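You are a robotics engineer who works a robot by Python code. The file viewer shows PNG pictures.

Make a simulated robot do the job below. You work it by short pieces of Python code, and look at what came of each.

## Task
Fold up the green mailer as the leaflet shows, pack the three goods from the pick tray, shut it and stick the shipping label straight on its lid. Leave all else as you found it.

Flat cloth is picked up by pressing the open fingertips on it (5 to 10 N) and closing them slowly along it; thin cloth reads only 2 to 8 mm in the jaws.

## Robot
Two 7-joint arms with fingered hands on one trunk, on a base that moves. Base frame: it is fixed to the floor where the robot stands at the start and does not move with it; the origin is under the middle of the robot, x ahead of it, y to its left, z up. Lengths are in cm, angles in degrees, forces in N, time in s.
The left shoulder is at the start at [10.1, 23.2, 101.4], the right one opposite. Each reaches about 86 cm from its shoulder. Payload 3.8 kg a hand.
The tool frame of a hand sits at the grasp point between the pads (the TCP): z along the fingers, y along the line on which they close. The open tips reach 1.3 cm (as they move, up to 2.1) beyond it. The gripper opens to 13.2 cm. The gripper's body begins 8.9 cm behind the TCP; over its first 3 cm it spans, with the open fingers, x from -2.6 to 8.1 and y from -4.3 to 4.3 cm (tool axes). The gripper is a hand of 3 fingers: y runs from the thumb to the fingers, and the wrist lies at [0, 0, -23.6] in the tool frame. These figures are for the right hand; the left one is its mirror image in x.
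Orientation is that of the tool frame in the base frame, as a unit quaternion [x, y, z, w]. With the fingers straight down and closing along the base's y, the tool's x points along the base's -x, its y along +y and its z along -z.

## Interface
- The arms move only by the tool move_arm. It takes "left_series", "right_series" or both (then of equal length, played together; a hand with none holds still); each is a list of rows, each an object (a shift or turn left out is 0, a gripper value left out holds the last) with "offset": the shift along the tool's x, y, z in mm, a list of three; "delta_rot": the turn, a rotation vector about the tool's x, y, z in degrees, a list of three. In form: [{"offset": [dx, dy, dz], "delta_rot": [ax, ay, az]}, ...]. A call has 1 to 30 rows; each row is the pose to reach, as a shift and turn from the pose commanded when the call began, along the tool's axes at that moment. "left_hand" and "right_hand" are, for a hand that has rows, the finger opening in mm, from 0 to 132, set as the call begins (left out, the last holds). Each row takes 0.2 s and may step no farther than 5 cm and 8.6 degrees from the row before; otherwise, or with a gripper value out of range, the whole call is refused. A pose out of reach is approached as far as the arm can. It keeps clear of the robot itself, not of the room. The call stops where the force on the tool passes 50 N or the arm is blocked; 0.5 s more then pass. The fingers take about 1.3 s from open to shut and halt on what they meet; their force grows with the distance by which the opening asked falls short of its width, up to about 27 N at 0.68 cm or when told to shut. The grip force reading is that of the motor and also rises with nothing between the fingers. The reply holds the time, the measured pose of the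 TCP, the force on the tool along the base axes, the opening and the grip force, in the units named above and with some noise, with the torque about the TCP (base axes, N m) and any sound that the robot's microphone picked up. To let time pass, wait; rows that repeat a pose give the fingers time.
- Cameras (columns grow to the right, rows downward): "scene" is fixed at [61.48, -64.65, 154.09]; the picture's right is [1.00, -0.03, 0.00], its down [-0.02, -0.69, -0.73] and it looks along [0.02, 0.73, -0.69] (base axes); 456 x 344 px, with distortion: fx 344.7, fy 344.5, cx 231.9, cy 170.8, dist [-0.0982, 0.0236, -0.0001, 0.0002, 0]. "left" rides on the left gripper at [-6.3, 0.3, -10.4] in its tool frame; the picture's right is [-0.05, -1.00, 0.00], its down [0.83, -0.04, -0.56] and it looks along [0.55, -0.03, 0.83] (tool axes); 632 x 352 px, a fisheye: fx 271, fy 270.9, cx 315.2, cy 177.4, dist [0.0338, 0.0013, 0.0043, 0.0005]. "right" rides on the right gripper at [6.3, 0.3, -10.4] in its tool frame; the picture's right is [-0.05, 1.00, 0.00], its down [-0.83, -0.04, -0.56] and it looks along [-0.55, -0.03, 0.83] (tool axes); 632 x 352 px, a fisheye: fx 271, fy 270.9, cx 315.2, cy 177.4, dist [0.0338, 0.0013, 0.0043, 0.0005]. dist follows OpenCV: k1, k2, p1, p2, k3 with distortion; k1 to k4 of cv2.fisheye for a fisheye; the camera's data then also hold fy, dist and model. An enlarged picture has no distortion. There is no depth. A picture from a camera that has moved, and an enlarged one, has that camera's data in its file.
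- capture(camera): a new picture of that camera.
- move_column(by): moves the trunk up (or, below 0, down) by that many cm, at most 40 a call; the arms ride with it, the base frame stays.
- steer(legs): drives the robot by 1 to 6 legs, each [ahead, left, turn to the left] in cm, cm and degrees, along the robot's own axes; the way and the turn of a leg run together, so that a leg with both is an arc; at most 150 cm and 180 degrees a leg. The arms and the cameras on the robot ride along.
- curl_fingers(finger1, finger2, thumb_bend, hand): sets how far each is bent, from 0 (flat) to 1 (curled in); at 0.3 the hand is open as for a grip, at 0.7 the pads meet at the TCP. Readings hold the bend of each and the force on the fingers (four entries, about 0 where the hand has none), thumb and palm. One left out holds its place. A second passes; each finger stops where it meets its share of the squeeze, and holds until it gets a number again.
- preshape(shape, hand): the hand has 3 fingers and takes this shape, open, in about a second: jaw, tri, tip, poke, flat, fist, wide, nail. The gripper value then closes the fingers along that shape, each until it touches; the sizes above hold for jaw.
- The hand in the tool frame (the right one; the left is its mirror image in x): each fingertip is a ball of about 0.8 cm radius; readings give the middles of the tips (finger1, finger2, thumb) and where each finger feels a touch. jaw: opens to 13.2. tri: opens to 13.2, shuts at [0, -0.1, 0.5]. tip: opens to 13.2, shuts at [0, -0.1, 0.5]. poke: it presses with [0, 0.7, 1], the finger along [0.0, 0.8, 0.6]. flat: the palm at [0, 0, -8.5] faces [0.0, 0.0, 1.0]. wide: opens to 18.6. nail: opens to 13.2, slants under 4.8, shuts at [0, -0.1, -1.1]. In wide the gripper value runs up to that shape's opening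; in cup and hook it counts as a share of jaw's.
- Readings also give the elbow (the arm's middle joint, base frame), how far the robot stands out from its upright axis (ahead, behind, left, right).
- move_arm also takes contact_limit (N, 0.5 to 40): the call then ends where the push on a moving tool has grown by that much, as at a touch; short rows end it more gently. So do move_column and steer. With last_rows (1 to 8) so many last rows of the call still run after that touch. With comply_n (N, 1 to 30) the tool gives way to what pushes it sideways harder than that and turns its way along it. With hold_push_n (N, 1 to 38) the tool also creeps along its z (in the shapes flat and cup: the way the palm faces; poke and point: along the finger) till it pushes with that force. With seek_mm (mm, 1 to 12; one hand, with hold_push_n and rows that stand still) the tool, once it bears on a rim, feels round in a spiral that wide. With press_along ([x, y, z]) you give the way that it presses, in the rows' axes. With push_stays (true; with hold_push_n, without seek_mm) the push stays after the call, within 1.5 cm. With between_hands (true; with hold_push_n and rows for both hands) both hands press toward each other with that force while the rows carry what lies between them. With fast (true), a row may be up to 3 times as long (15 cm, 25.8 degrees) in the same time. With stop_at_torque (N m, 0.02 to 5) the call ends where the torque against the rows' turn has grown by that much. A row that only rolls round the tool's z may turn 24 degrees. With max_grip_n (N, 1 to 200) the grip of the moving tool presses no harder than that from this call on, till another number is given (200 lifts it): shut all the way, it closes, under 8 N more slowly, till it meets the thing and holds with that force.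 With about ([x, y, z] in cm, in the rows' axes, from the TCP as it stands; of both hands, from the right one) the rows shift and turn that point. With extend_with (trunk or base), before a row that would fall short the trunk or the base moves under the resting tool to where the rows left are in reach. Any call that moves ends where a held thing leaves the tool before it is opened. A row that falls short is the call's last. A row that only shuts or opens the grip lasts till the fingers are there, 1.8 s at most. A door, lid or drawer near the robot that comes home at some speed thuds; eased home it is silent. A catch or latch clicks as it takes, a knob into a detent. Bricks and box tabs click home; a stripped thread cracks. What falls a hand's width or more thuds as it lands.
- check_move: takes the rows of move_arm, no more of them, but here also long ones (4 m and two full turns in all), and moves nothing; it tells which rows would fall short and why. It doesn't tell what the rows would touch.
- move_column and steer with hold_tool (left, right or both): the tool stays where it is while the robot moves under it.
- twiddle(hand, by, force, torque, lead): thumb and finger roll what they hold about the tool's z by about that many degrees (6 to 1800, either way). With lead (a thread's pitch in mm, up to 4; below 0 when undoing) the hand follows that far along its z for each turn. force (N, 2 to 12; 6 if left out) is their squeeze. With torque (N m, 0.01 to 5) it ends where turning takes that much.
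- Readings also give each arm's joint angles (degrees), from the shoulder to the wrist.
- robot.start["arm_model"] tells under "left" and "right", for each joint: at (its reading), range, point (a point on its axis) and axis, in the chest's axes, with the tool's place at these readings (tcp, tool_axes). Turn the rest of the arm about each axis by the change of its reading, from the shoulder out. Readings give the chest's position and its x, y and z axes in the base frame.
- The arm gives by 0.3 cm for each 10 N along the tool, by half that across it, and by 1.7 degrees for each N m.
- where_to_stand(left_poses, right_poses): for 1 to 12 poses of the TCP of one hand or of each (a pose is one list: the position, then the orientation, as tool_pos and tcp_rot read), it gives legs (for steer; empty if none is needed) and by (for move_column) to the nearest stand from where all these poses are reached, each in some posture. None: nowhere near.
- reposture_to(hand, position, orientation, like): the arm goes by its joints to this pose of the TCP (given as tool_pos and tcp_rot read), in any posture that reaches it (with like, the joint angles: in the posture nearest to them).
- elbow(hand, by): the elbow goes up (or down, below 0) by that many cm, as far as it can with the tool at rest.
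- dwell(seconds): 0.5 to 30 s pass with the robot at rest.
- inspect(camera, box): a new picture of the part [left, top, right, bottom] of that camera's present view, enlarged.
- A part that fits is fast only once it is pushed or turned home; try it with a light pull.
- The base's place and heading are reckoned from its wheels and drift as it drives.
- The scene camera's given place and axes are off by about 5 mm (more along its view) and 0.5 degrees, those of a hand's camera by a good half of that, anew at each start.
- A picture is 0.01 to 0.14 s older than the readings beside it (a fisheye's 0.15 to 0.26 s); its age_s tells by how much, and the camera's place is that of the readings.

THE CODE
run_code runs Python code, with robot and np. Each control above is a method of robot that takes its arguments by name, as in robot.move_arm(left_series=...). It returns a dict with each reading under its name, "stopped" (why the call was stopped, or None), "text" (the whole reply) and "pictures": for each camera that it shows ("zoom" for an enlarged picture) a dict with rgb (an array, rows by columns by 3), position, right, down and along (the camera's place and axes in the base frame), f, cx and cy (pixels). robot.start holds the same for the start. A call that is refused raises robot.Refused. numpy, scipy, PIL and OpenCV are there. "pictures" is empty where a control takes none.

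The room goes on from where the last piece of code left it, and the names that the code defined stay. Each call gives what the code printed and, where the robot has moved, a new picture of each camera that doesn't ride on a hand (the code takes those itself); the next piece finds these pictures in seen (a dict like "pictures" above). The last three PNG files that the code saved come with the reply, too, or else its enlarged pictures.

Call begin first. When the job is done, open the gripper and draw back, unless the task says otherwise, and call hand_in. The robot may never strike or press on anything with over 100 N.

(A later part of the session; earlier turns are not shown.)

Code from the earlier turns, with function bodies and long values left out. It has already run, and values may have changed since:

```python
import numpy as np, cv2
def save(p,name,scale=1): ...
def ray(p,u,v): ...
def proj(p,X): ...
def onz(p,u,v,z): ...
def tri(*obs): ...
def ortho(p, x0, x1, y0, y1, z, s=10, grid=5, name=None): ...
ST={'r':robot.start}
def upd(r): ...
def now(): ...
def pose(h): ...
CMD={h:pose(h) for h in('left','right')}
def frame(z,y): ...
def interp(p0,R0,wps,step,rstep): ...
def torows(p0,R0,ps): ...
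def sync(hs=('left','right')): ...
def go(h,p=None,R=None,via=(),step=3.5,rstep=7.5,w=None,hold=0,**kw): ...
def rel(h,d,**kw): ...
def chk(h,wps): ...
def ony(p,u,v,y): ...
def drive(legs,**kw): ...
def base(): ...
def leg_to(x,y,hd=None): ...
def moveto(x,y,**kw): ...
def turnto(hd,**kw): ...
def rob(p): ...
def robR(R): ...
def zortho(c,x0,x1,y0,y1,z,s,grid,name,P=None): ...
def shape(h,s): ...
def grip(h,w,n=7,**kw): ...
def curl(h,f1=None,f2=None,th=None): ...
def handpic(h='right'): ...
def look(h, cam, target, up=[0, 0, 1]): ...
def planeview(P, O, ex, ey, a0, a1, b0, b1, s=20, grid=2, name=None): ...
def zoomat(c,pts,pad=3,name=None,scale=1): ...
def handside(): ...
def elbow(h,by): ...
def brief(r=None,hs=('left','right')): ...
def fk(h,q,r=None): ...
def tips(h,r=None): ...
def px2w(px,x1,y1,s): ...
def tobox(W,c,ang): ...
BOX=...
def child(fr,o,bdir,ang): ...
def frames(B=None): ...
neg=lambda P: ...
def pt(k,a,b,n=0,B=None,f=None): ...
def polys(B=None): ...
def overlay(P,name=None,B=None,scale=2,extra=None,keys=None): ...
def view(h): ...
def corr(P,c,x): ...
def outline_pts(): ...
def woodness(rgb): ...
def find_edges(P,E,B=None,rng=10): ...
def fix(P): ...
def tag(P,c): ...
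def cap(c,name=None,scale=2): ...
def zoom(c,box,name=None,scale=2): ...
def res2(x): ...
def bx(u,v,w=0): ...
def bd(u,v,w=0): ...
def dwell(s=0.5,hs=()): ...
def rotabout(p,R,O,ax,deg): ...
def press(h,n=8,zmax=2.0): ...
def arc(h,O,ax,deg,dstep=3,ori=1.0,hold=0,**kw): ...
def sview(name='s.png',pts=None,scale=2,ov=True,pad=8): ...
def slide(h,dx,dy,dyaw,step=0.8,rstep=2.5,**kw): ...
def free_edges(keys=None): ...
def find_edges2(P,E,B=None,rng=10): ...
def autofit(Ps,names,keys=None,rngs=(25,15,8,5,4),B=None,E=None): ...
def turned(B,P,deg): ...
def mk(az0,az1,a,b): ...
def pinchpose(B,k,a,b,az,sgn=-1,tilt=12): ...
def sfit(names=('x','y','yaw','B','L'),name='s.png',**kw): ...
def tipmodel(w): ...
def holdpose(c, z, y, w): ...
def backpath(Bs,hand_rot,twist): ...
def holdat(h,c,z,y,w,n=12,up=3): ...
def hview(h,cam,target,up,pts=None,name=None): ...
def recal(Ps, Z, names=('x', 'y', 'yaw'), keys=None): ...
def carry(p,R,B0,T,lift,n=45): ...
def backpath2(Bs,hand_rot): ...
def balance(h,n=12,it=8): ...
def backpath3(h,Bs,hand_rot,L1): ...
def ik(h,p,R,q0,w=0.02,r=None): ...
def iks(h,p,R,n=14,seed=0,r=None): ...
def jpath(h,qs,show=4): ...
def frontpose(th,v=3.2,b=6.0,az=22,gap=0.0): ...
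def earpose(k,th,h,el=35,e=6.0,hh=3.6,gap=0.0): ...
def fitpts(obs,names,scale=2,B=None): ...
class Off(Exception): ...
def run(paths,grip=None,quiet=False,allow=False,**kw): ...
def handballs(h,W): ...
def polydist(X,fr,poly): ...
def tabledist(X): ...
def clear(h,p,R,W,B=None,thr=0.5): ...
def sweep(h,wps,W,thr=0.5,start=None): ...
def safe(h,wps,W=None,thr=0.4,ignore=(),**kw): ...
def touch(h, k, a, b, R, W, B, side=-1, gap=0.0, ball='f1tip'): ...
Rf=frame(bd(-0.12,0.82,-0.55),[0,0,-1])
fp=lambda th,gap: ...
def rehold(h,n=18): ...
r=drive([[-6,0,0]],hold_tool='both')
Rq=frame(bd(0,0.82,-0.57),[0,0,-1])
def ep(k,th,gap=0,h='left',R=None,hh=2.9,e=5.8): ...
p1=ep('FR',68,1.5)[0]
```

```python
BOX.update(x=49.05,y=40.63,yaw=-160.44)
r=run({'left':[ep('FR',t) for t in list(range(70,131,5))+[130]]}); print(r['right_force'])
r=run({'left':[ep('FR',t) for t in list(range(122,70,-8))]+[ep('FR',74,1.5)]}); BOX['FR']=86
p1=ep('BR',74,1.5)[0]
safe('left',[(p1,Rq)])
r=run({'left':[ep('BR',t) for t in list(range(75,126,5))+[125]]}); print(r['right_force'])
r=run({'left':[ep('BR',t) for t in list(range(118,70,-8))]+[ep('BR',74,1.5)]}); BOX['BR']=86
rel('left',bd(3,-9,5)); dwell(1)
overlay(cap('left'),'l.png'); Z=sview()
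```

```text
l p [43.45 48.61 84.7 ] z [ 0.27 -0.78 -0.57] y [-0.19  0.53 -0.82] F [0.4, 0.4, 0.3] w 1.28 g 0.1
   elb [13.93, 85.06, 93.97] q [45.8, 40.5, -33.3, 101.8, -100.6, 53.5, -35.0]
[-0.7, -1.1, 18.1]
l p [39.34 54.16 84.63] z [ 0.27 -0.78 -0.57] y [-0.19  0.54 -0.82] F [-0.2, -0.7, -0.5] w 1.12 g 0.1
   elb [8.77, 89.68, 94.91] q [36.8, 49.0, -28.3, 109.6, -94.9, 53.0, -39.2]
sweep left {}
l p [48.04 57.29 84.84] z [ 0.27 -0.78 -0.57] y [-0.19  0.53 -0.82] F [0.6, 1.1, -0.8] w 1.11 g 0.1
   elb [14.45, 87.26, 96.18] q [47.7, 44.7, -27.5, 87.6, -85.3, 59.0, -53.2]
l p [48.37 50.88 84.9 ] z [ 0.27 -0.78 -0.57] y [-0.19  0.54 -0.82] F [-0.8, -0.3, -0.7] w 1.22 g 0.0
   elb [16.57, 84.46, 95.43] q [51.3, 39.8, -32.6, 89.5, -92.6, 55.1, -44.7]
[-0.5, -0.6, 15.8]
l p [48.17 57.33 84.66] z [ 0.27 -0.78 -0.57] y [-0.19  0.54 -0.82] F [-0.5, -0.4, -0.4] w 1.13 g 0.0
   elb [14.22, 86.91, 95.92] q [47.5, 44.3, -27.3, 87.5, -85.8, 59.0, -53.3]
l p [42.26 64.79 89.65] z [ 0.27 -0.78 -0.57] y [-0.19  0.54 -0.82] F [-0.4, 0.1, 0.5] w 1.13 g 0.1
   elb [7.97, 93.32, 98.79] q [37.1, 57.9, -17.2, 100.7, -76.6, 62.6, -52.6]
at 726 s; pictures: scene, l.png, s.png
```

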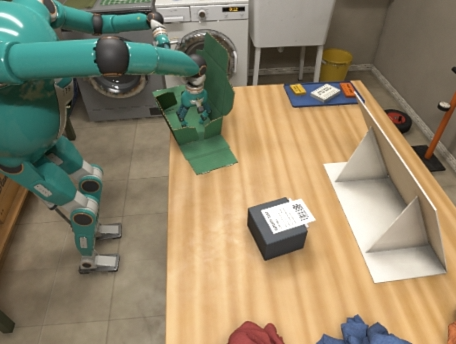

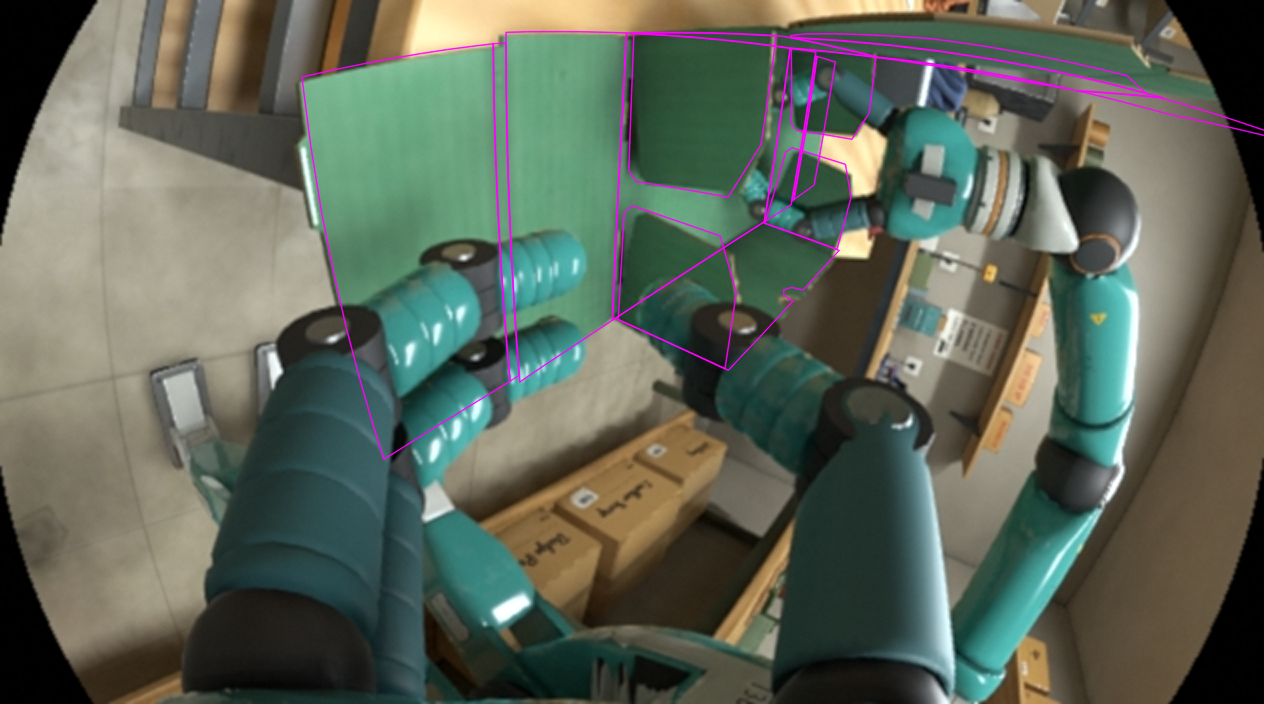

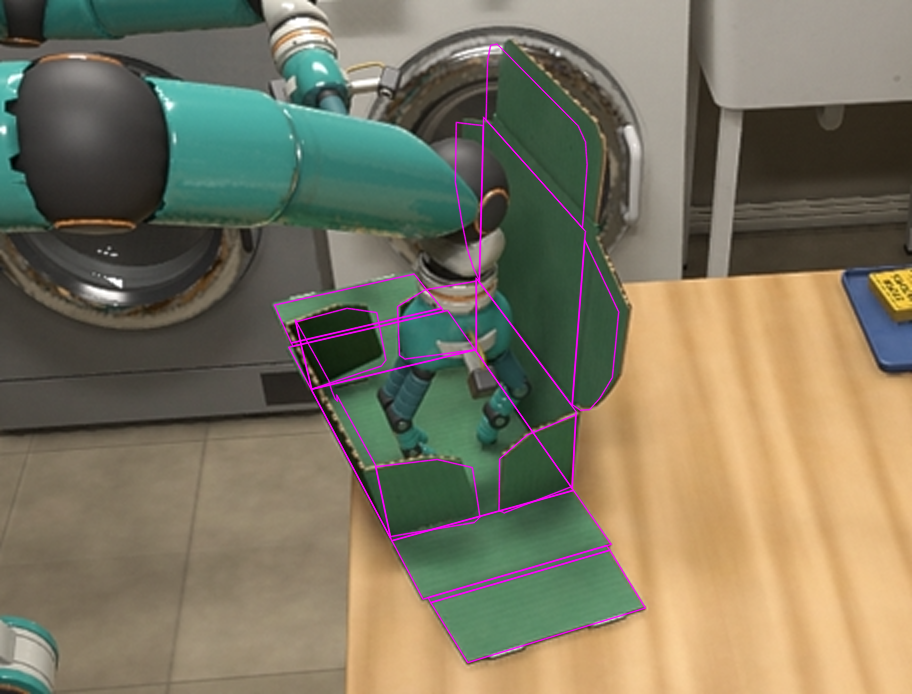

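```python
BOX.update(F=81,B=83,L=-2)
Rb=frame(bd(0.3,0.82,-0.48),[0,0,-1])
bp=lambda th,gap: touch('left','B',-8.5,4.8,Rb,1.2,{**BOX,'B':th},gap=gap,ball='f2tip')
print(clear('left',*bp(83,1.5),1.2,thr=2), clear('left',*bp(93,0),1.2,B={**BOX,'B':93},thr=1))
p1=bp(82,1.5)[0]
safe('left',[(p1+bd(-1,-15,4),Rq),(p1+bd(-1.5,-10,1),Rb),(p1,Rb)])
r=run({'left':[bp(83,0.7)]+[bp(t,0) for t in(83,86,89,91,93,94,94,94)]}); print(r['right_force'])
go('left',*bp(82,1.5),step=1); BOX['B']=88
p2=fp(80,2)[0]
safe('left',[(p1+bd(-1.5,-10,1),Rb),(p1+bd(0,-15,3),Rq),(p2+bd(0,-12,1),Rq),(p2+bd(0,-5,0),Rf),(p2,Rf)])
r=run({'left':[fp(80,1)]+[fp(t,0) for t in(80,83,86,89,91,93,95,95,95)]}); print(r['right_force'])
go('left',*fp(80,2),step=1); BOX['F']=87
Z=sview()
```

```text
{'B': (1.5, 'f2tip'), 'L': (1.6, 'th2'), 'DR': (1.9, 'th2')} {'B': (-0.0, 'f2tip'), 'BR': (0.8, 'f21'), 'L': (0.8, 'thtip')}
sweep left {}
left hand would fall short: row 2, 3 (row 2: the arm is stretched; short by 0.6 cm and 2.0 degrees; the last pose is in reach with the trunk moved by -10.0 cm; with extend_with the robot looks for a place from which the rows are in reach)
left fingertips at the last pose, as now bent (base frame): [[58.9, 52.2, 84.4], [56.5, 52.2, 84.5], [57.7, 51.0, 87.0]]
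Traceback (most recent call last):
  File "code100", line 7, in <module>
    safe('left',[(p1+bd(-1,-15,4),Rq),(p1+bd(-1.5,-10,1),Rb),(p1,Rb)])
    ~~~~^^^^^^^^^^^^^^^^^^^^^^^^^^^^^^^^^^^^^^^^^^^^^^^^^^^^^^^^^^^^^^
  File "code93", line 51, in safe
    if w or 'every row' not in t: print(t); raise Off('not safe')
                                            ^^^^^^^^^^^^^^^^^^^^^
Off: not safe
at 726 s; pictures: scene
```

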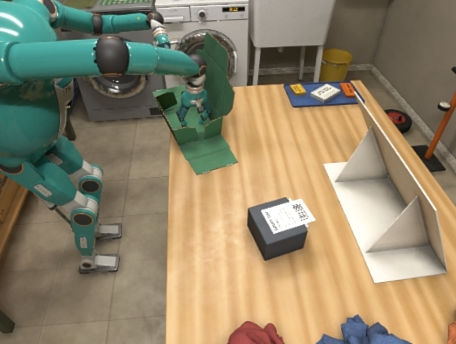

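```python
Rb=frame(bd(0.14,0.84,-0.52),[0,0,-1])
bp=lambda th,gap: touch('left','B',-9.0,4.8,Rb,1.2,{**BOX,'B':th},gap=gap,ball='f2tip')
print(clear('left',*bp(83,1.5),1.2,thr=2), clear('left',*bp(93,0),1.2,B={**BOX,'B':93},thr=1))
p1=bp(82,1.2)[0]
safe('left',[(p1+bd(0,-15,4),Rq),(p1+bd(-1,-9,1),Rb),(p1,Rb)])
r=run({'left':[bp(83,0.7)]+[bp(t,0) for t in(83,86,89,91,93,94,94,94)]}); print(r['right_force'])
go('left',*bp(82,1.2),step=1); BOX['B']=88
p2=fp(80,2)[0]
safe('left',[(p1+bd(-1,-9,1),Rb),(p1+bd(0,-15,3),Rq),(p2+bd(0,-12,1),Rq),(p2+bd(0,-5,0),Rf),(p2,Rf)])
r=run({'left':[fp(80,1)]+[fp(t,0) for t in(80,83,86,89,91,93,95,95,95)]}); print(r['right_force'])
go('left',*fp(80,2),step=1); BOX['F']=87
Z=sview()
```

```text
{'B': (1.5, 'f2tip'), 'BR': (1.8, 'f21'), 'L': (1.4, 'th2'), 'DR': (0.8, 'body')} {'B': (0.0, 'f2tip'), 'BR': (0.2, 'f21'), 'DR': (0.9, 'body')}
sweep left {}
l p [57.23 52.48 86.12] z [ 0.15 -0.84 -0.52] y [-0.09  0.51 -0.85] F [0.6, -0.3, 0.2] w 1.13 g 0.1
   elb [24.43, 77.23, 100.33] q [69.5, 29.2, -30.1, 46.8, -76.7, 70.4, -77.4]
l p [55.25 51.9  86.44] z [ 0.15 -0.84 -0.52] y [-0.09  0.51 -0.85] F [0.4, -0.6, -0.3] w 1.13 g 0.1
   elb [22.63, 79.15, 99.19] q [65.3, 31.8, -30.6, 57.5, -77.8, 68.0, -71.5]
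[-0.8, 0.1, 16.9]
l p [57.19 52.45 86.02] z [ 0.15 -0.84 -0.52] y [-0.09  0.51 -0.85] F [0.7, -0.1, 0.5] w 1.13 g 0.1
   elb [24.37, 77.08, 100.79] q [69.5, 29.2, -30.2, 46.5, -76.4, 70.4, -77.9]
sweep left {}
l p [35.32 41.18 86.58] z [ 0.39 -0.74 -0.55] y [-0.26  0.48 -0.83] F [0.3, -0.4, 1.3] w 1.13 g 0.0
   elb [10.19, 81.86, 89.28] q [37.9, 32.0, -37.7, 123.6, -135.0, 57.8, -2.5]
l p [38.39 42.27 87.25] z [ 0.39 -0.74 -0.55] y [-0.26  0.48 -0.84] F [-2.5, -1.5, -0.7] w 1.13 g 0.1
   elb [12.43, 82.54, 90.14] q [41.6, 33.4, -35.6, 118.5, -128.5, 56.3, -6.0]
[0.4, 0.0, 16.1]
l p [35.18 41.05 86.68] z [ 0.39 -0.74 -0.55] y [-0.26  0.48 -0.83] F [-0.3, -0.5, -0.5] w 1.13 g 0.1
   elb [10.45, 81.82, 89.04] q [37.9, 32.0, -37.5, 123.7, -134.9, 58.0, -2.5]
at 738 s; pictures: scene, s.png
```

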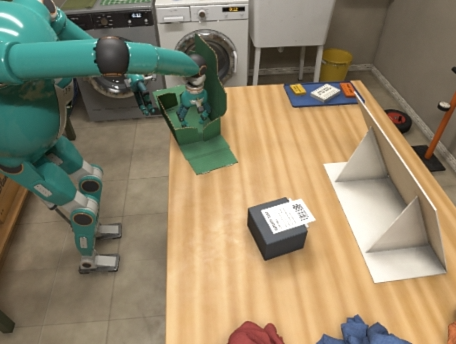

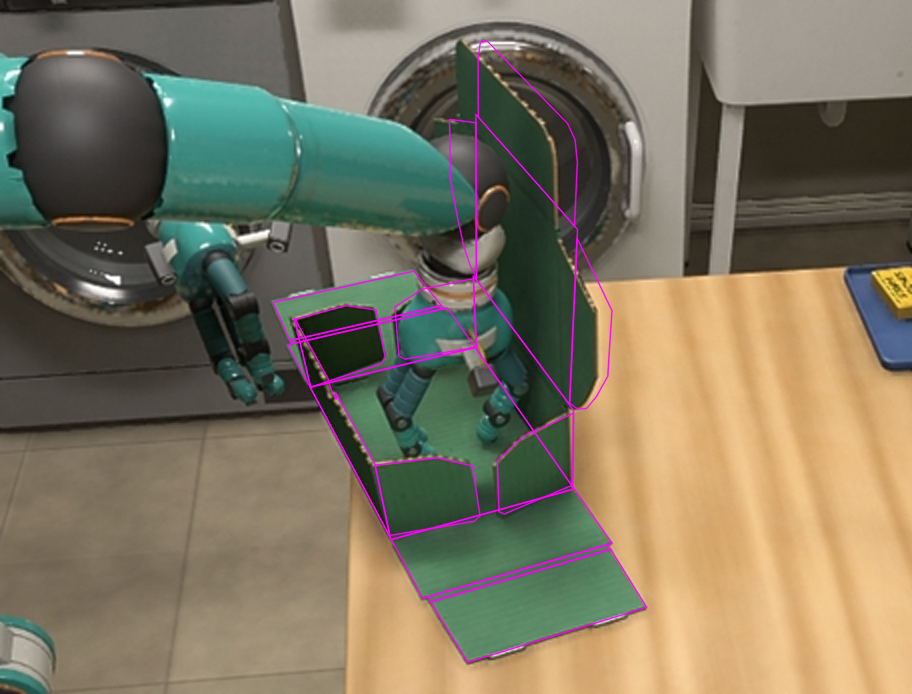

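```python
BOX.update(B=90,L=0,F=87.5,FR=87,BR=87)
def sidestate(S,al,be): return {**BOX,'S'+S:al,'T'+S:be/2,'I'+S:be/2}
def ua(S,u): return u if S=='L' else -u
def lift_pose(h,S,al,u,el,W=5,gap=0,be=None,b=5.0,ysign=1):
    sv=1 if S=='L' else -1; be=min(12,al*0.5) if be is None else be; t=np.radians(el)
    R=frame(bd(0,-sv*np.cos(t),-np.sin(t)),[0,0,-1])
    return touch(h,'I'+S,ua(S,u),b,R,W,sidestate(S,al,be),gap=gap,ball='thtip')
def roll_pose(h,S,be,u,bt=5.0,bf=None,al=90,sq=0.0):
    sv=1 if S=='L' else -1; f=frames(sidestate(S,al,be)); bf=np.interp(be,[0,60,120,180],[6.1,5.6,4.2,2.8]) if bf is None else bf
    th=pt('I'+S,ua(S,u),bt,-1.0,f=f); fi=pt('S'+S,ua(S,u),bf,-0.96,f=f); d=np.linalg.norm(fi-th); y=(fi-th)/d
    z=np.cross(y,bd(1,0))*sv
    if z@(bd(0,-sv,-1))<0: z=-z
    R=frame(z,y); return (th+fi)/2-R.apply([0,-0.05,0.45]),R,d-1.7-sq
P1=[(al,lift_pose('left','R',al,np.interp(al,[0,45,85],[4.5,4.5,1.8]),np.interp(al,[0,50,90],[-10,3,5]))) for al in range(0,89,4)]
for al,(p,R) in P1[::3]+[P1[-1]]: print(al,p,clear('left',p,R,5,B=sidestate('R',al,min(12,al/2)),thr=0.8))
for be in list(range(12,181,14)):
    p,R,W=roll_pose('left','R',be,1.8); print(be,p,R.as_matrix()[:,2],round(W,2),clear('left',p,R,W,B=sidestate('R',90,be),thr=0.6))
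s0=lift_pose('left','R',0,4.5,-10,gap=1.2)
W0=[(CMD['left'][0]+bd(2,-10,0),Rf),(bx(13,-28,2),frame(bd(0,0.9,-0.3),[0,0,-1])),(s0[0]+bd(5,-7,-1),s0[1]),(s0[0]+bd(0,-2,0),s0[1]),s0]
sweep('left',W0,5); chk('left',W0+[p for a,p in P1[::4]]+[roll_pose('left','R',be,1.8)[:2] for be in(12,50,90,130,180)])
```

```text
0 [36.58 62.3  75.02] {'IR': (0.0, 'th1')}
12 [36.55 62.37 78.98] {'IR': (-0.0, 'th1')}
24 [36.83 61.59 82.23] {'IR': (-0.0, 'thtip')}
36 [37.24 60.42 84.63] {'IR': (0.0, 'thtip')}
48 [38.   58.89 86.7 ] {'IR': (0.0, 'thtip')}
60 [39.5  57.09 88.31] {'IR': (0.0, 'thtip')}
72 [41.11 54.99 89.42] {'IR': (-0.0, 'thtip')}
84 [42.77 52.73 89.97] {'FR': (0.8, 'f2tip'), 'SR': (0.1, 'f1tip'), 'TR': (0.4, 'f1tip'), 'IR': (0.0, 'thtip')}
88 [43.14 51.89 90.02] {'FR': (-0.1, 'f2tip'), 'BR': (0.8, 'f1tip'), 'SR': (-0.4, 'f1tip'), 'TR': (0.2, 'f1tip'), 'IR': (0.0, 'thtip')}
12 [43.18 51.78 89.76] [ 0.33 -0.93 -0.15] 5.67 {'FR': (-0.0, 'f1tip'), 'BR': (0.6, 'f1tip'), 'SR': (-0.0, 'f2tip'), 'IR': (0.1, 'thtip')}
26 [43.4  51.15 89.69] [ 0.32 -0.89 -0.31] 5.91 {'FR': (-0.0, 'f1tip'), 'BR': (0.5, 'f1tip'), 'SR': (-0.0, 'f1tip'), 'IR': (0.1, 'thtip')}
40 [43.61 50.55 89.46] [ 0.3  -0.83 -0.47] 6.06 {'FR': (-0.0, 'f1tip'), 'BR': (0.5, 'f1tip'), 'SR': (-0.0, 'f2tip'), 'IR': (0.1, 'thtip')}
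54 [43.81 50.02 89.09] [ 0.27 -0.75 -0.6 ] 6.1 {'FR': (-0.0, 'f1tip'), 'BR': (0.5, 'f1tip'), 'SR': (-0.0, 'f1tip'), 'IR': (0.1, 'thtip')}
68 [43.96 49.57 88.53] [ 0.23 -0.66 -0.71] 6.11 {'FR': (-0.1, 'f1tip'), 'BR': (0.5, 'f1tip'), 'SR': (-0.0, 'f1tip'), 'IR': (0.1, 'thtip')}
82 [44.08 49.24 87.84] [ 0.2  -0.57 -0.8 ] 6.03 {'FR': (-0.1, 'f1tip'), 'BR': (0.5, 'f1tip'), 'SR': (-0.0, 'f1tip'), 'IR': (0.1, 'thtip')}
96 [44.15 49.05 87.07] [ 0.17 -0.47 -0.87] 5.78 {'FR': (-0.1, 'f1tip'), 'BR': (0.5, 'f1tip'), 'SR': (-0.0, 'f1tip'), 'IR': (0.1, 'thtip')}
110 [44.16 49.   86.29] [ 0.13 -0.36 -0.92] 5.35 {'FR': (-0.1, 'f1tip'), 'BR': (0.5, 'f1tip'), 'SR': (-0.0, 'f1tip'), 'IR': (0.1, 'thtip')}
124 [44.13 49.1  85.52] [ 0.09 -0.26 -0.96] 4.76 {'FR': (-0.1, 'f1tip'), 'BR': (0.5, 'f1tip'), 'SR': (-0.0, 'f1tip'), 'IR': (0.1, 'thtip')}
138 [44.05 49.33 84.8 ] [ 0.06 -0.16 -0.99] 4.01 {'FR': (-0.1, 'f1tip'), 'BR': (0.5, 'f1tip'), 'SR': (-0.0, 'f1tip'), 'IR': (0.1, 'thtip')}
152 [43.92 49.68 84.16] [ 0.02 -0.06 -1.  ] 3.1 {'FR': (-0.1, 'f1tip'), 'BR': (0.5, 'f1tip'), 'SR': (-0.0, 'f2tip'), 'IR': (0.1, 'thtip')}
166 [43.76 50.13 83.63] [-0.01  0.02 -1.  ] 2.06 {'FR': (-0.1, 'f1tip'), 'BR': (0.5, 'f1tip'), 'SR': (0.0, 'f2tip'), 'IR': (0.1, 'thtip')}
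180 [43.58 50.66 83.24] [-0.03  0.08 -1.  ] 0.89 {'FR': (-0.1, 'f1tip'), 'BR': (0.5, 'f1tip'), 'SR': (0.0, 'f1tip'), 'IR': (0.0, 'thtip')}
sweep left {}
every row is in reach
left fingertips at the last pose, as now bent (base frame): [[44.3, 52.4, 82.8], [42.0, 51.6, 82.8], [44.1, 49.3, 82.7]]
at 738 s; pictures: scene
```

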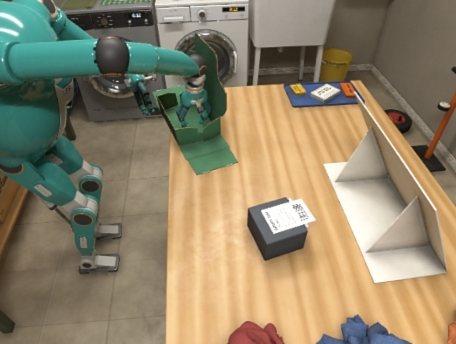

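```python
go('left',*W0[0]); grip('left',50,n=3,quiet=True)
safe('left',W0[1:],step=2.5,rstep=6)
r=run({'left':[p for a,p in P1 if a<=60]+[P1[15][1]]}); print(r['left_finger forces'],r['right_force'])
BOX.update(SR=60,TR=6,IR=6); overlay(cap('left'),'l.png'); Z=sview()
```

```text
l p [30.19 49.69 86.81] z [ 0.39 -0.74 -0.55] y [-0.26  0.48 -0.83] F [-1.0, -0.2, 0.0] w 1.13 g 0.0
   elb [3.02, 89.9, 92.2] q [24.9, 47.7, -29.5, 135.2, -125.1, 51.9, -7.8]
sweep left {}
l p [36.64 62.32 73.62] z [ 0.33 -0.93  0.17] y [ 0.06 -0.16 -0.98] F [-0.5, -0.5, 0.8] w 4.86 g 0.1
   elb [4.59, 80.56, 86.61] q [26.3, 26.6, -12.4, 52.0, -42.3, 82.5, -121.5]
l p [39.52 57.16 88.21] z [ 0.33 -0.94 -0.06] y [-0.02  0.05 -1.  ] F [-0.2, 1.2, 0.8] w 4.96 g 0.1
   elb [3.59, 88.0, 90.81] q [24.8, 42.4, -17.4, 97.4, -53.3, 50.4, -84.6]
[0.0, 0.1, 0.0, 0.0, 0.8, 0.1] [-0.6, -0.7, 16.2]
at 748 s; pictures: scene, l.png, s.png
```

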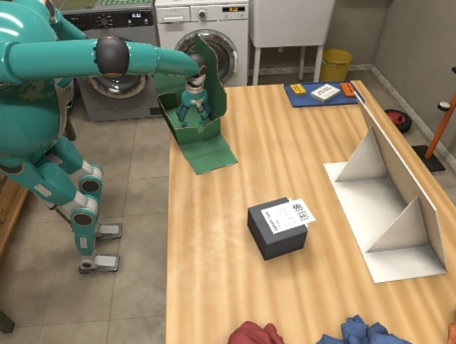

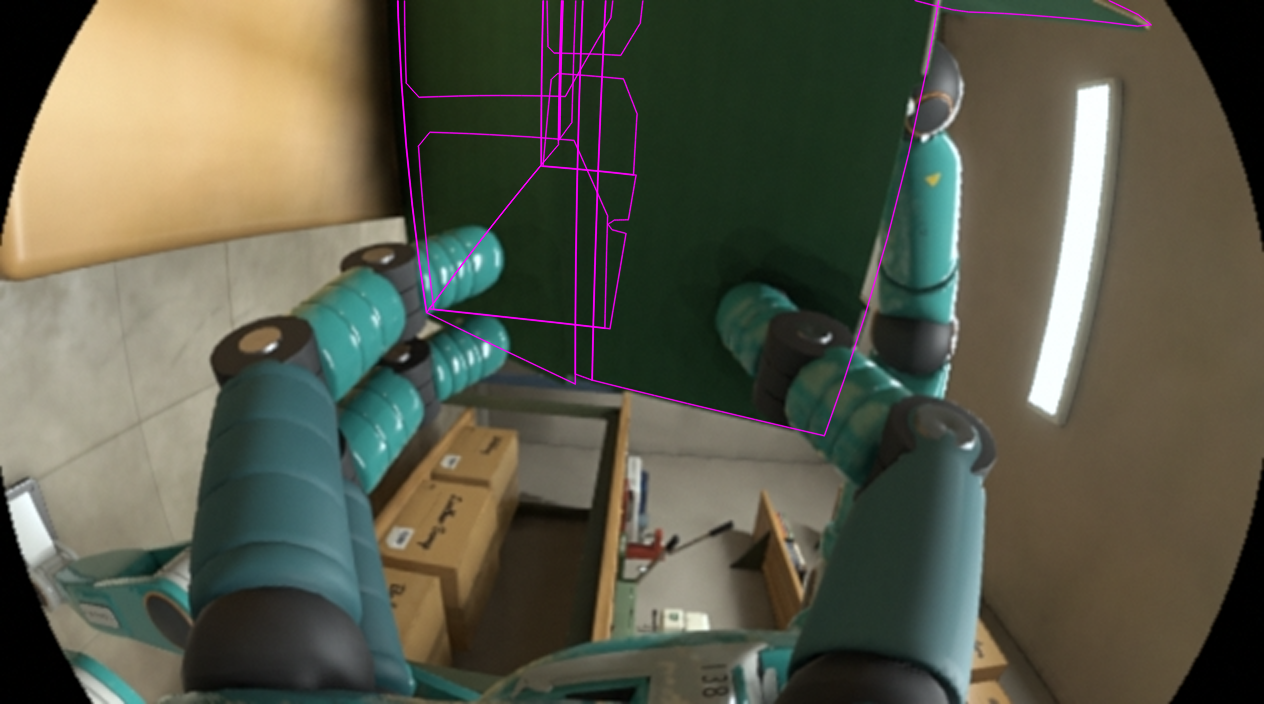

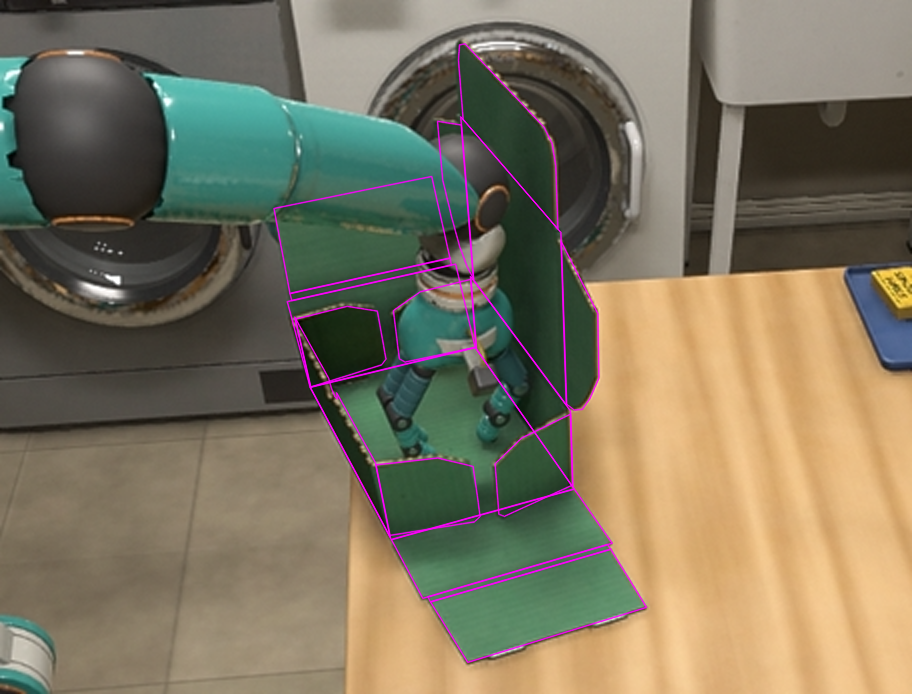

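```python
r=run({'left':[p for a,p in P1 if 60<a<=80]}); print(r['left_finger forces'],r['right_force'])
def rollto(h,S,bes,u,other,al=90):
    for be in bes:
        p,R,W=roll_pose(h,S,be,u,al=al); cur=ST.get('W'+h,-9); g=None
        if abs(W-cur)>0.34: g={h:W*10}; ST['W'+h]=W
        ps=interp(*CMD[h],[(p,R)],0.5,3.5); r=run({h:ps+[ps[-1]]},grip=g,quiet=True)
        print(be,'W',round(W,2),r[h+'_width'],r[h+'_finger forces'],r[h+'_force'],'hold',r[other+'_force'],[l for l in r['text'].split('\n') if 'sound' in l.lower() or 'click' in l.lower()])
        BOX.update(sidestate(S,al,be))
ST['Wleft']=-9
rollto('left','R',[12,26,40,54,68,82,96],1.8,'right')
overlay(cap('left'),'l.png'); Z=sview()
```

```text
l p [42.35 53.27 89.71] z [ 0.33 -0.94 -0.07] y [-0.03  0.07 -1.  ] F [-0.6, 0.3, 0.6] w 5.07 g 0.1
   elb [6.5, 86.82, 91.12] q [31.6, 40.9, -22.0, 96.8, -57.4, 45.8, -79.0]
[0.1, 0.1, 0.0, 0.1, 0.8, 0.1] [-0.3, -0.6, 17.3]
12 W 5.67 5.76 [2.4, 1.8, 0.0, 0.0, 0.9, 0.0] [-3.7, 4.5, 1.7] hold [-0.5, -0.6, 16.5] []
26 W 5.91 5.53 [3.7, 0.0, 0.0, 0.0, 1.4, 0.0] [-2.3, 5.1, 1.3] hold [1.2, -1.3, 16.7] []
40 W 6.06 6.26 [0.8, 1.0, 0.0, 0.0, 2.1, 0.1] [-2.9, 4.1, 1.7] hold [-0.3, -0.6, 16.4] []
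54 W 6.1 5.63 [1.4, 1.0, 0.0, 0.0, 2.3, 0.0] [-1.6, 3.8, 1.5] hold [0.2, -0.4, 17.0] []
68 W 6.11 5.75 [1.2, 0.4, 0.0, 0.0, 2.3, 0.0] [-1.6, 2.6, 2.4] hold [-0.4, -0.6, 16.9] []
82 W 6.03 5.77 [1.2, 0.2, 0.1, 0.1, 2.3, 0.0] [-0.4, 2.9, 2.1] hold [-0.3, -1.4, 16.4] []
96 W 5.78 5.77 [0.7, 0.0, 0.0, 0.1, 2.0, 0.0] [-0.4, 2.3, 2.2] hold [-0.4, -0.6, 16.5] []
at 758 s; pictures: scene, l.png, s.png
```

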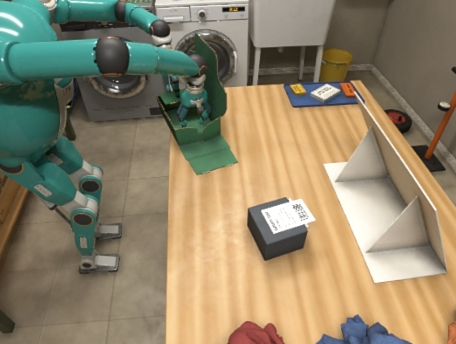

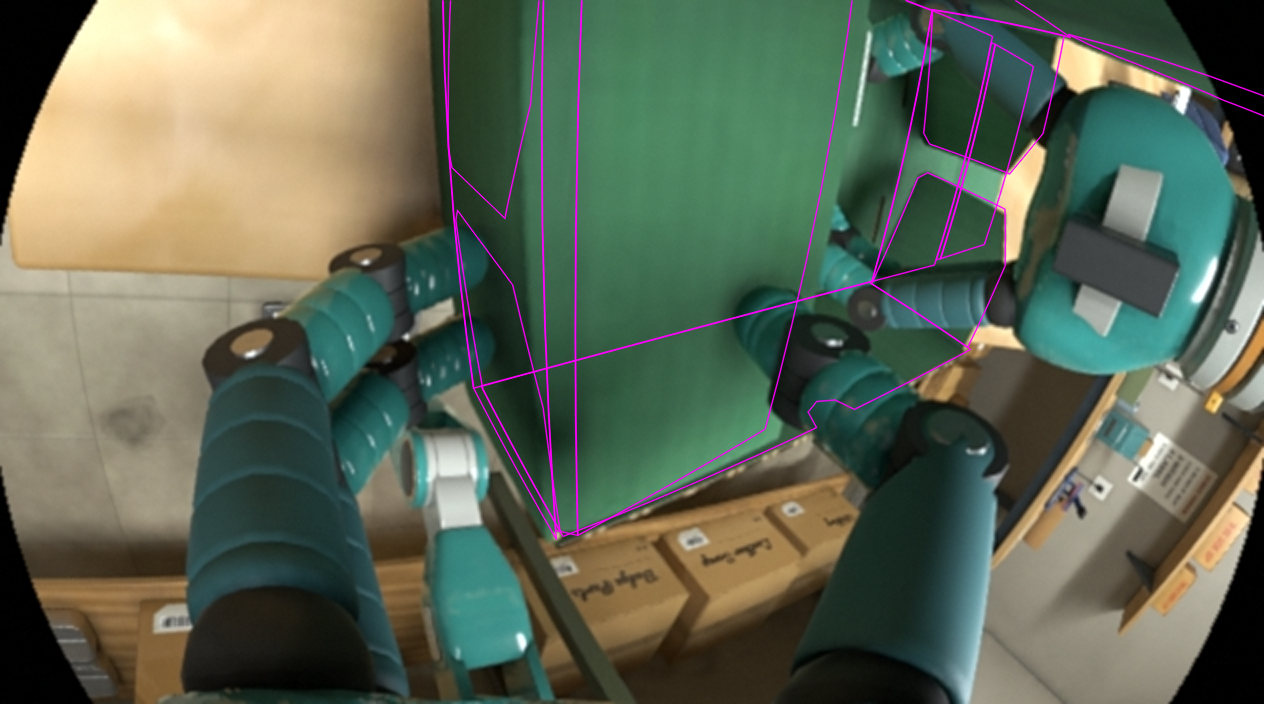

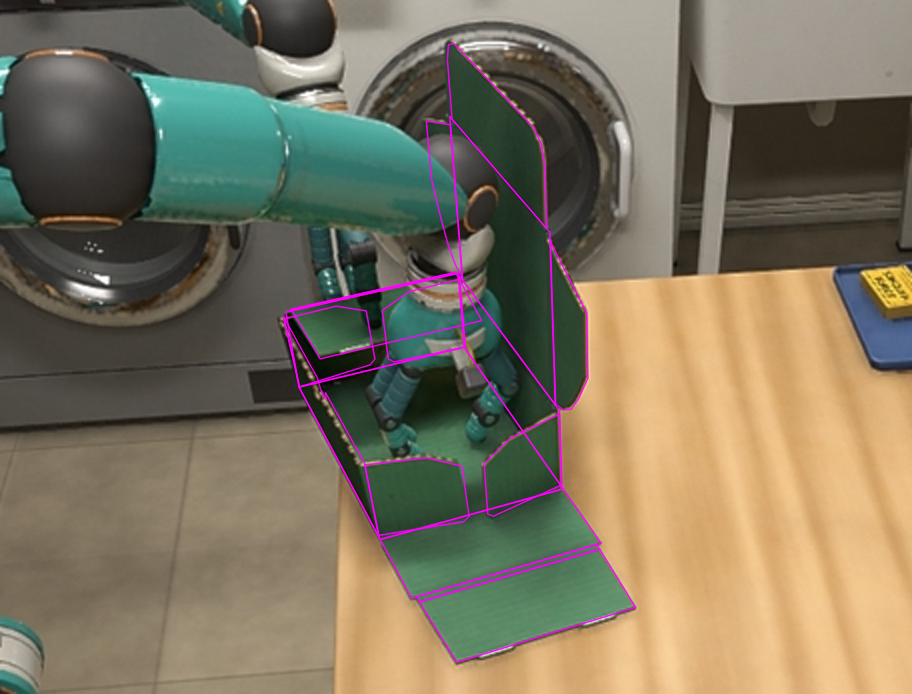

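```python
rollto('left','R',[110,124,138,152,164,174,180],1.8,'right')
print(now()['text'][-400:])
overlay(cap('left'),'l.png'); overlay(cap('right'),'r.png')
```

```text
110 W 5.35 4.97 [2.1, 2.2, 0.0, 0.1, 2.5, 0.1] [-0.2, 3.1, 4.5] hold [0.4, -1.9, 17.5] []
124 W 4.76 4.5 [1.4, 1.5, 0.0, 0.0, 2.6, 0.0] [0.3, 1.0, 4.0] hold [-0.8, 0.0, 16.6] []
138 W 4.01 3.9 [2.1, 2.3, 0.1, 0.0, 2.9, 0.1] [-0.1, 2.1, 3.1] hold [-0.6, -1.3, 16.7] []
152 W 3.1 2.71 [3.4, 4.4, 0.0, 0.0, 2.5, 0.1] [-1.2, 4.1, 4.4] hold [-0.1, -1.5, 14.8] []
164 W 2.21 2.3 [4.0, 5.7, 0.0, 0.0, 7.9, 0.0] [-0.9, 2.5, 8.6] hold [0.0, -0.2, 15.9] []
174 W 1.4 2.29 [10.6, 11.7, 0.1, 0.0, 26.0, 0.1] [1.7, -2.1, 11.4] hold [-0.1, -0.8, 16.7] []
180 W 0.89 2.29 [10.4, 11.4, 0.1, 0.1, 30.1, 0.1] [4.0, -5.9, 14.3] hold [0.8, 0.3, 16.8] []
, -107.3, 66.9, -60.0, 60.3, 25.8]
right_elbow: [33.63, 16.52, 117.94]
left joints allow a turn about the tool's z of: [160.0, -180.0]
trunk travel left (down, up): [-44.8, 3.4]
robot x, y, heading: [-6.1, 42.95, 4.7]
stands out: [63.4, 28.0, 34.3, 37.5]
chest position: [-5.09, 42.98, 115.29]
chest axes: [[0.9608, 0.076, -0.2668], [-0.0787, 0.9969, 0.0005], [0.266, 0.0205, 0.9638]]
stops so far: 1
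at 765 s; pictures: scene, l.png, r.png
```

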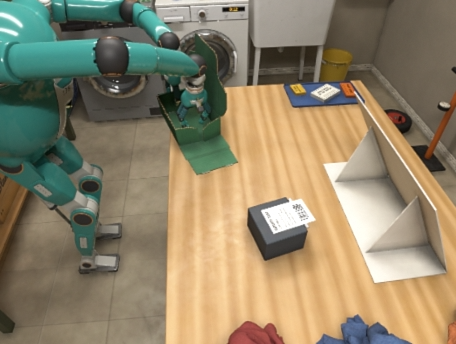

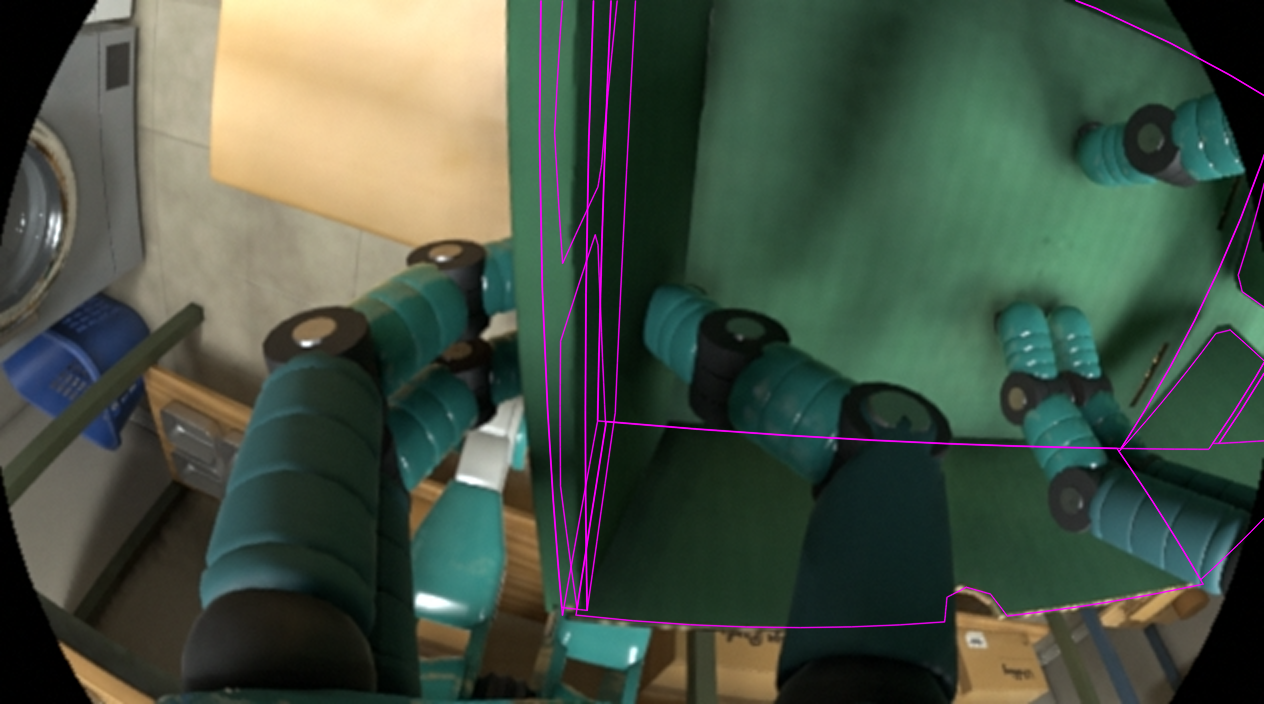

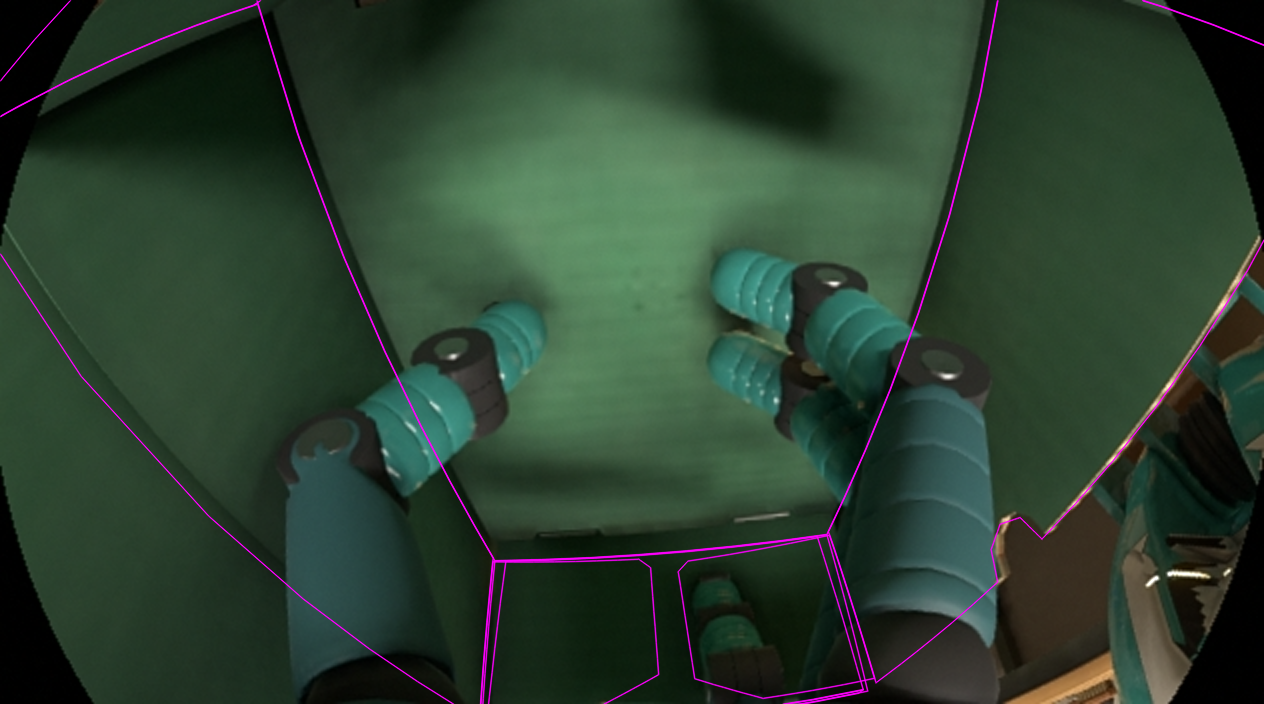

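```python
def snd(r): return [l for l in r['text'].split('\n') if any(k in l.lower() for k in('sound','click','heard','thud','crack'))]
def st(r,h,o): print(r[h+'_tool_pos'],'W',r[h+'_width'],r[h+'_finger forces'],r[h+'_force'],r[h+'_ft_torque'],'hold',r[o+'_force'],snd(r))
print(CMD['left'][0],pose('left')[0])
for i in range(4):
    r=run({'left':[(CMD['left'][0]+bd(0,0.08,0.17),CMD['left'][1])]*3},quiet=True); st(r,'left','right')
    if r['left_width']<1.5: break
```

```text
[43.58 50.66 83.24] [43.75 50.12 83.92]
[43.75, 50.14, 83.92] W 2.3 [10.3, 11.3, 0.1, 0.1, 27.6, 0.0] [1.4, -4.2, 12.1] [-0.13, -0.05, 0.0] hold [0.3, -0.3, 14.4] []
[43.66, 50.41, 83.96] W 2.22 [10.3, 11.0, 0.0, 0.0, 24.8, 0.1] [1.1, -0.9, 7.8] [-0.12, -0.05, 0.01] hold [0.3, 0.3, 15.7] []
[43.65, 50.44, 83.97] W 2.17 [10.3, 10.9, 0.0, 0.0, 22.6, 0.0] [0.3, -0.2, 4.5] [-0.12, -0.02, -0.01] hold [0.0, -0.6, 16.4] []
[43.72, 50.4, 83.95] W 2.08 [9.6, 10.4, 0.0, 0.1, 19.6, 0.0] [-1.6, 1.4, 2.4] [-0.07, 0.0, -0.03] hold [0.4, -1.0, 16.0] []
at 768 s; pictures: scene
```

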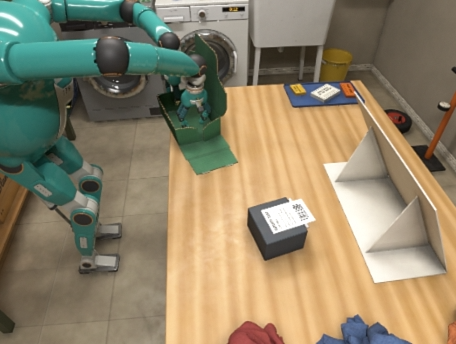

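```python
for i in range(5):
    F=np.array(now()['left_force']); dv=np.clip((F@bd(0,1)+2)*0.02,-0.15,0.15)
    r=run({'left':[(CMD['left'][0]+bd(0,dv,0.13),CMD['left'][1])]*3},grip={'left':0} if i==0 else None,quiet=True); st(r,'left','right')
    if r['left_width']<1.1 or r['left_force'][2]<-6: break
```

```text
[43.91, 50.46, 83.95] W 1.98 [8.8, 10.1, 0.1, 0.0, 16.8, 0.1] [-0.9, 2.1, 0.2] [-0.02, -0.08, 0.01] hold [-0.5, -1.2, 16.2] []
[43.54, 50.59, 84.02] W 1.24 [10.7, 11.2, 0.0, 0.0, 16.9, 0.1] [-2.1, 3.9, 0.3] [0.0, -0.02, -0.01] hold [-0.5, -2.0, 15.5] []
[43.54, 50.58, 84.02] W 1.27 [10.8, 11.1, 0.1, 0.1, 17.2, 0.0] [-3.4, 4.2, 0.2] [0.01, -0.03, 0.0] hold [0.8, -1.8, 15.9] []
[43.61, 50.54, 84.13] W 1.26 [10.2, 10.7, 0.1, 0.0, 17.9, 0.0] [-1.6, 2.4, -0.2] [-0.01, -0.02, 0.0] hold [-0.2, -2.1, 17.1] []
[43.56, 50.45, 84.2] W 1.26 [9.8, 10.6, 0.0, 0.0, 18.1, 0.1] [-1.4, 1.4, -1.2] [0.01, -0.02, 0.01] hold [-0.2, -1.8, 18.3] []
at 773 s; pictures: scene
```

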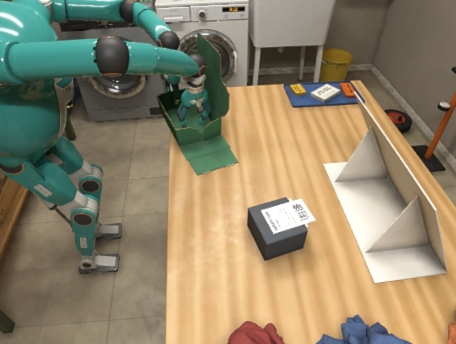

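```python
print(now()['text'])
Zr=zoomat('right',[bx(u,-11,w) for u in(-8,8) for w in(0,3)]+[bx(0,-7,0)],pad=5); overlay(Zr,'r.png',keys=['base','IR'],scale=1.6)
Zl=zoomat('left',[bx(u,v,w) for u in(-3,8) for w in(0,8) for v in(-13,-8)],pad=5); save(Zl,'l.png',1.6)
```

```text
t: 772.8
left_tool_pos: [43.56, 50.45, 84.2]
left_tcp_rot: [-0.169, 0.985, 0.043, -0.008]
left_force: [-1.4, 1.4, -1.2]
left_mean force: [-1.27, 1.62, -1.04]
left_ft_torque: [0.01, -0.02, 0.01]
left_width: 1.26
left_grip_force: 27.2
left_shape: jaw
left_bend: [0.69, 0.7, 0.67]
left_finger forces: [9.8, 10.6, 0.0, 0.0, 18.1, 0.1]
left_fingertips: [[-1.14, 0.95, 0.38], [1.21, 0.94, 0.34], [-0.05, -1.0, 0.13]]
left_touch: [[-1.23, 0.56, 0.35], [1.1, 0.54, 0.16], [0.01, -0.44, 0.21]]
left_joint angles: [91.8, 31.5, -73.7, 81.2, -99.2, 90.1, -6.5]
left_elbow: [28.79, 73.89, 111.01]
right_tool_pos: [50.81, 38.41, 81.99]
right_tcp_rot: [0.812, -0.578, -0.075, -0.028]
right_force: [-0.2, -1.8, 18.3]
right_mean force: [-0.1, -1.81, 18.67]
right_ft_torque: [0.12, -0.58, -0.02]
right_width: 3.94
right_grip_force: 0.1
right_shape: jaw
right_bend: [0.58, 0.58, 0.58]
right_finger forces: [0.1, 0.0, 0.0, 0.0, 19.1, 0.1]
right_fingertips: [[1.23, 2.82, 0.5], [-1.17, 2.7, 0.49], [0.0, -2.77, 0.39]]
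right_touch: [-, -, [0.51, -3.07, 1.38]]
right_joint angles: [106.0, 37.8, -107.4, 67.1, -60.1, 60.3, 26.0]
right_elbow: [33.96, 16.15, 118.1]
left joints allow a turn about the tool's z of: [160.0, -180.0]
trunk travel left (down, up): [-44.8, 3.4]
robot x, y, heading: [-6.11, 42.95, 4.7]
stands out: [63.4, 28.0, 34.4, 37.5]
chest position: [-5.09, 43.05, 115.29]
chest axes: [[0.9605, 0.0759, -0.2677], [-0.0789, 0.9969, -0.0003], [0.2669, 0.0214, 0.9635]]
stops so far: 1
at 773 s; pictures: r.png, l.png
```

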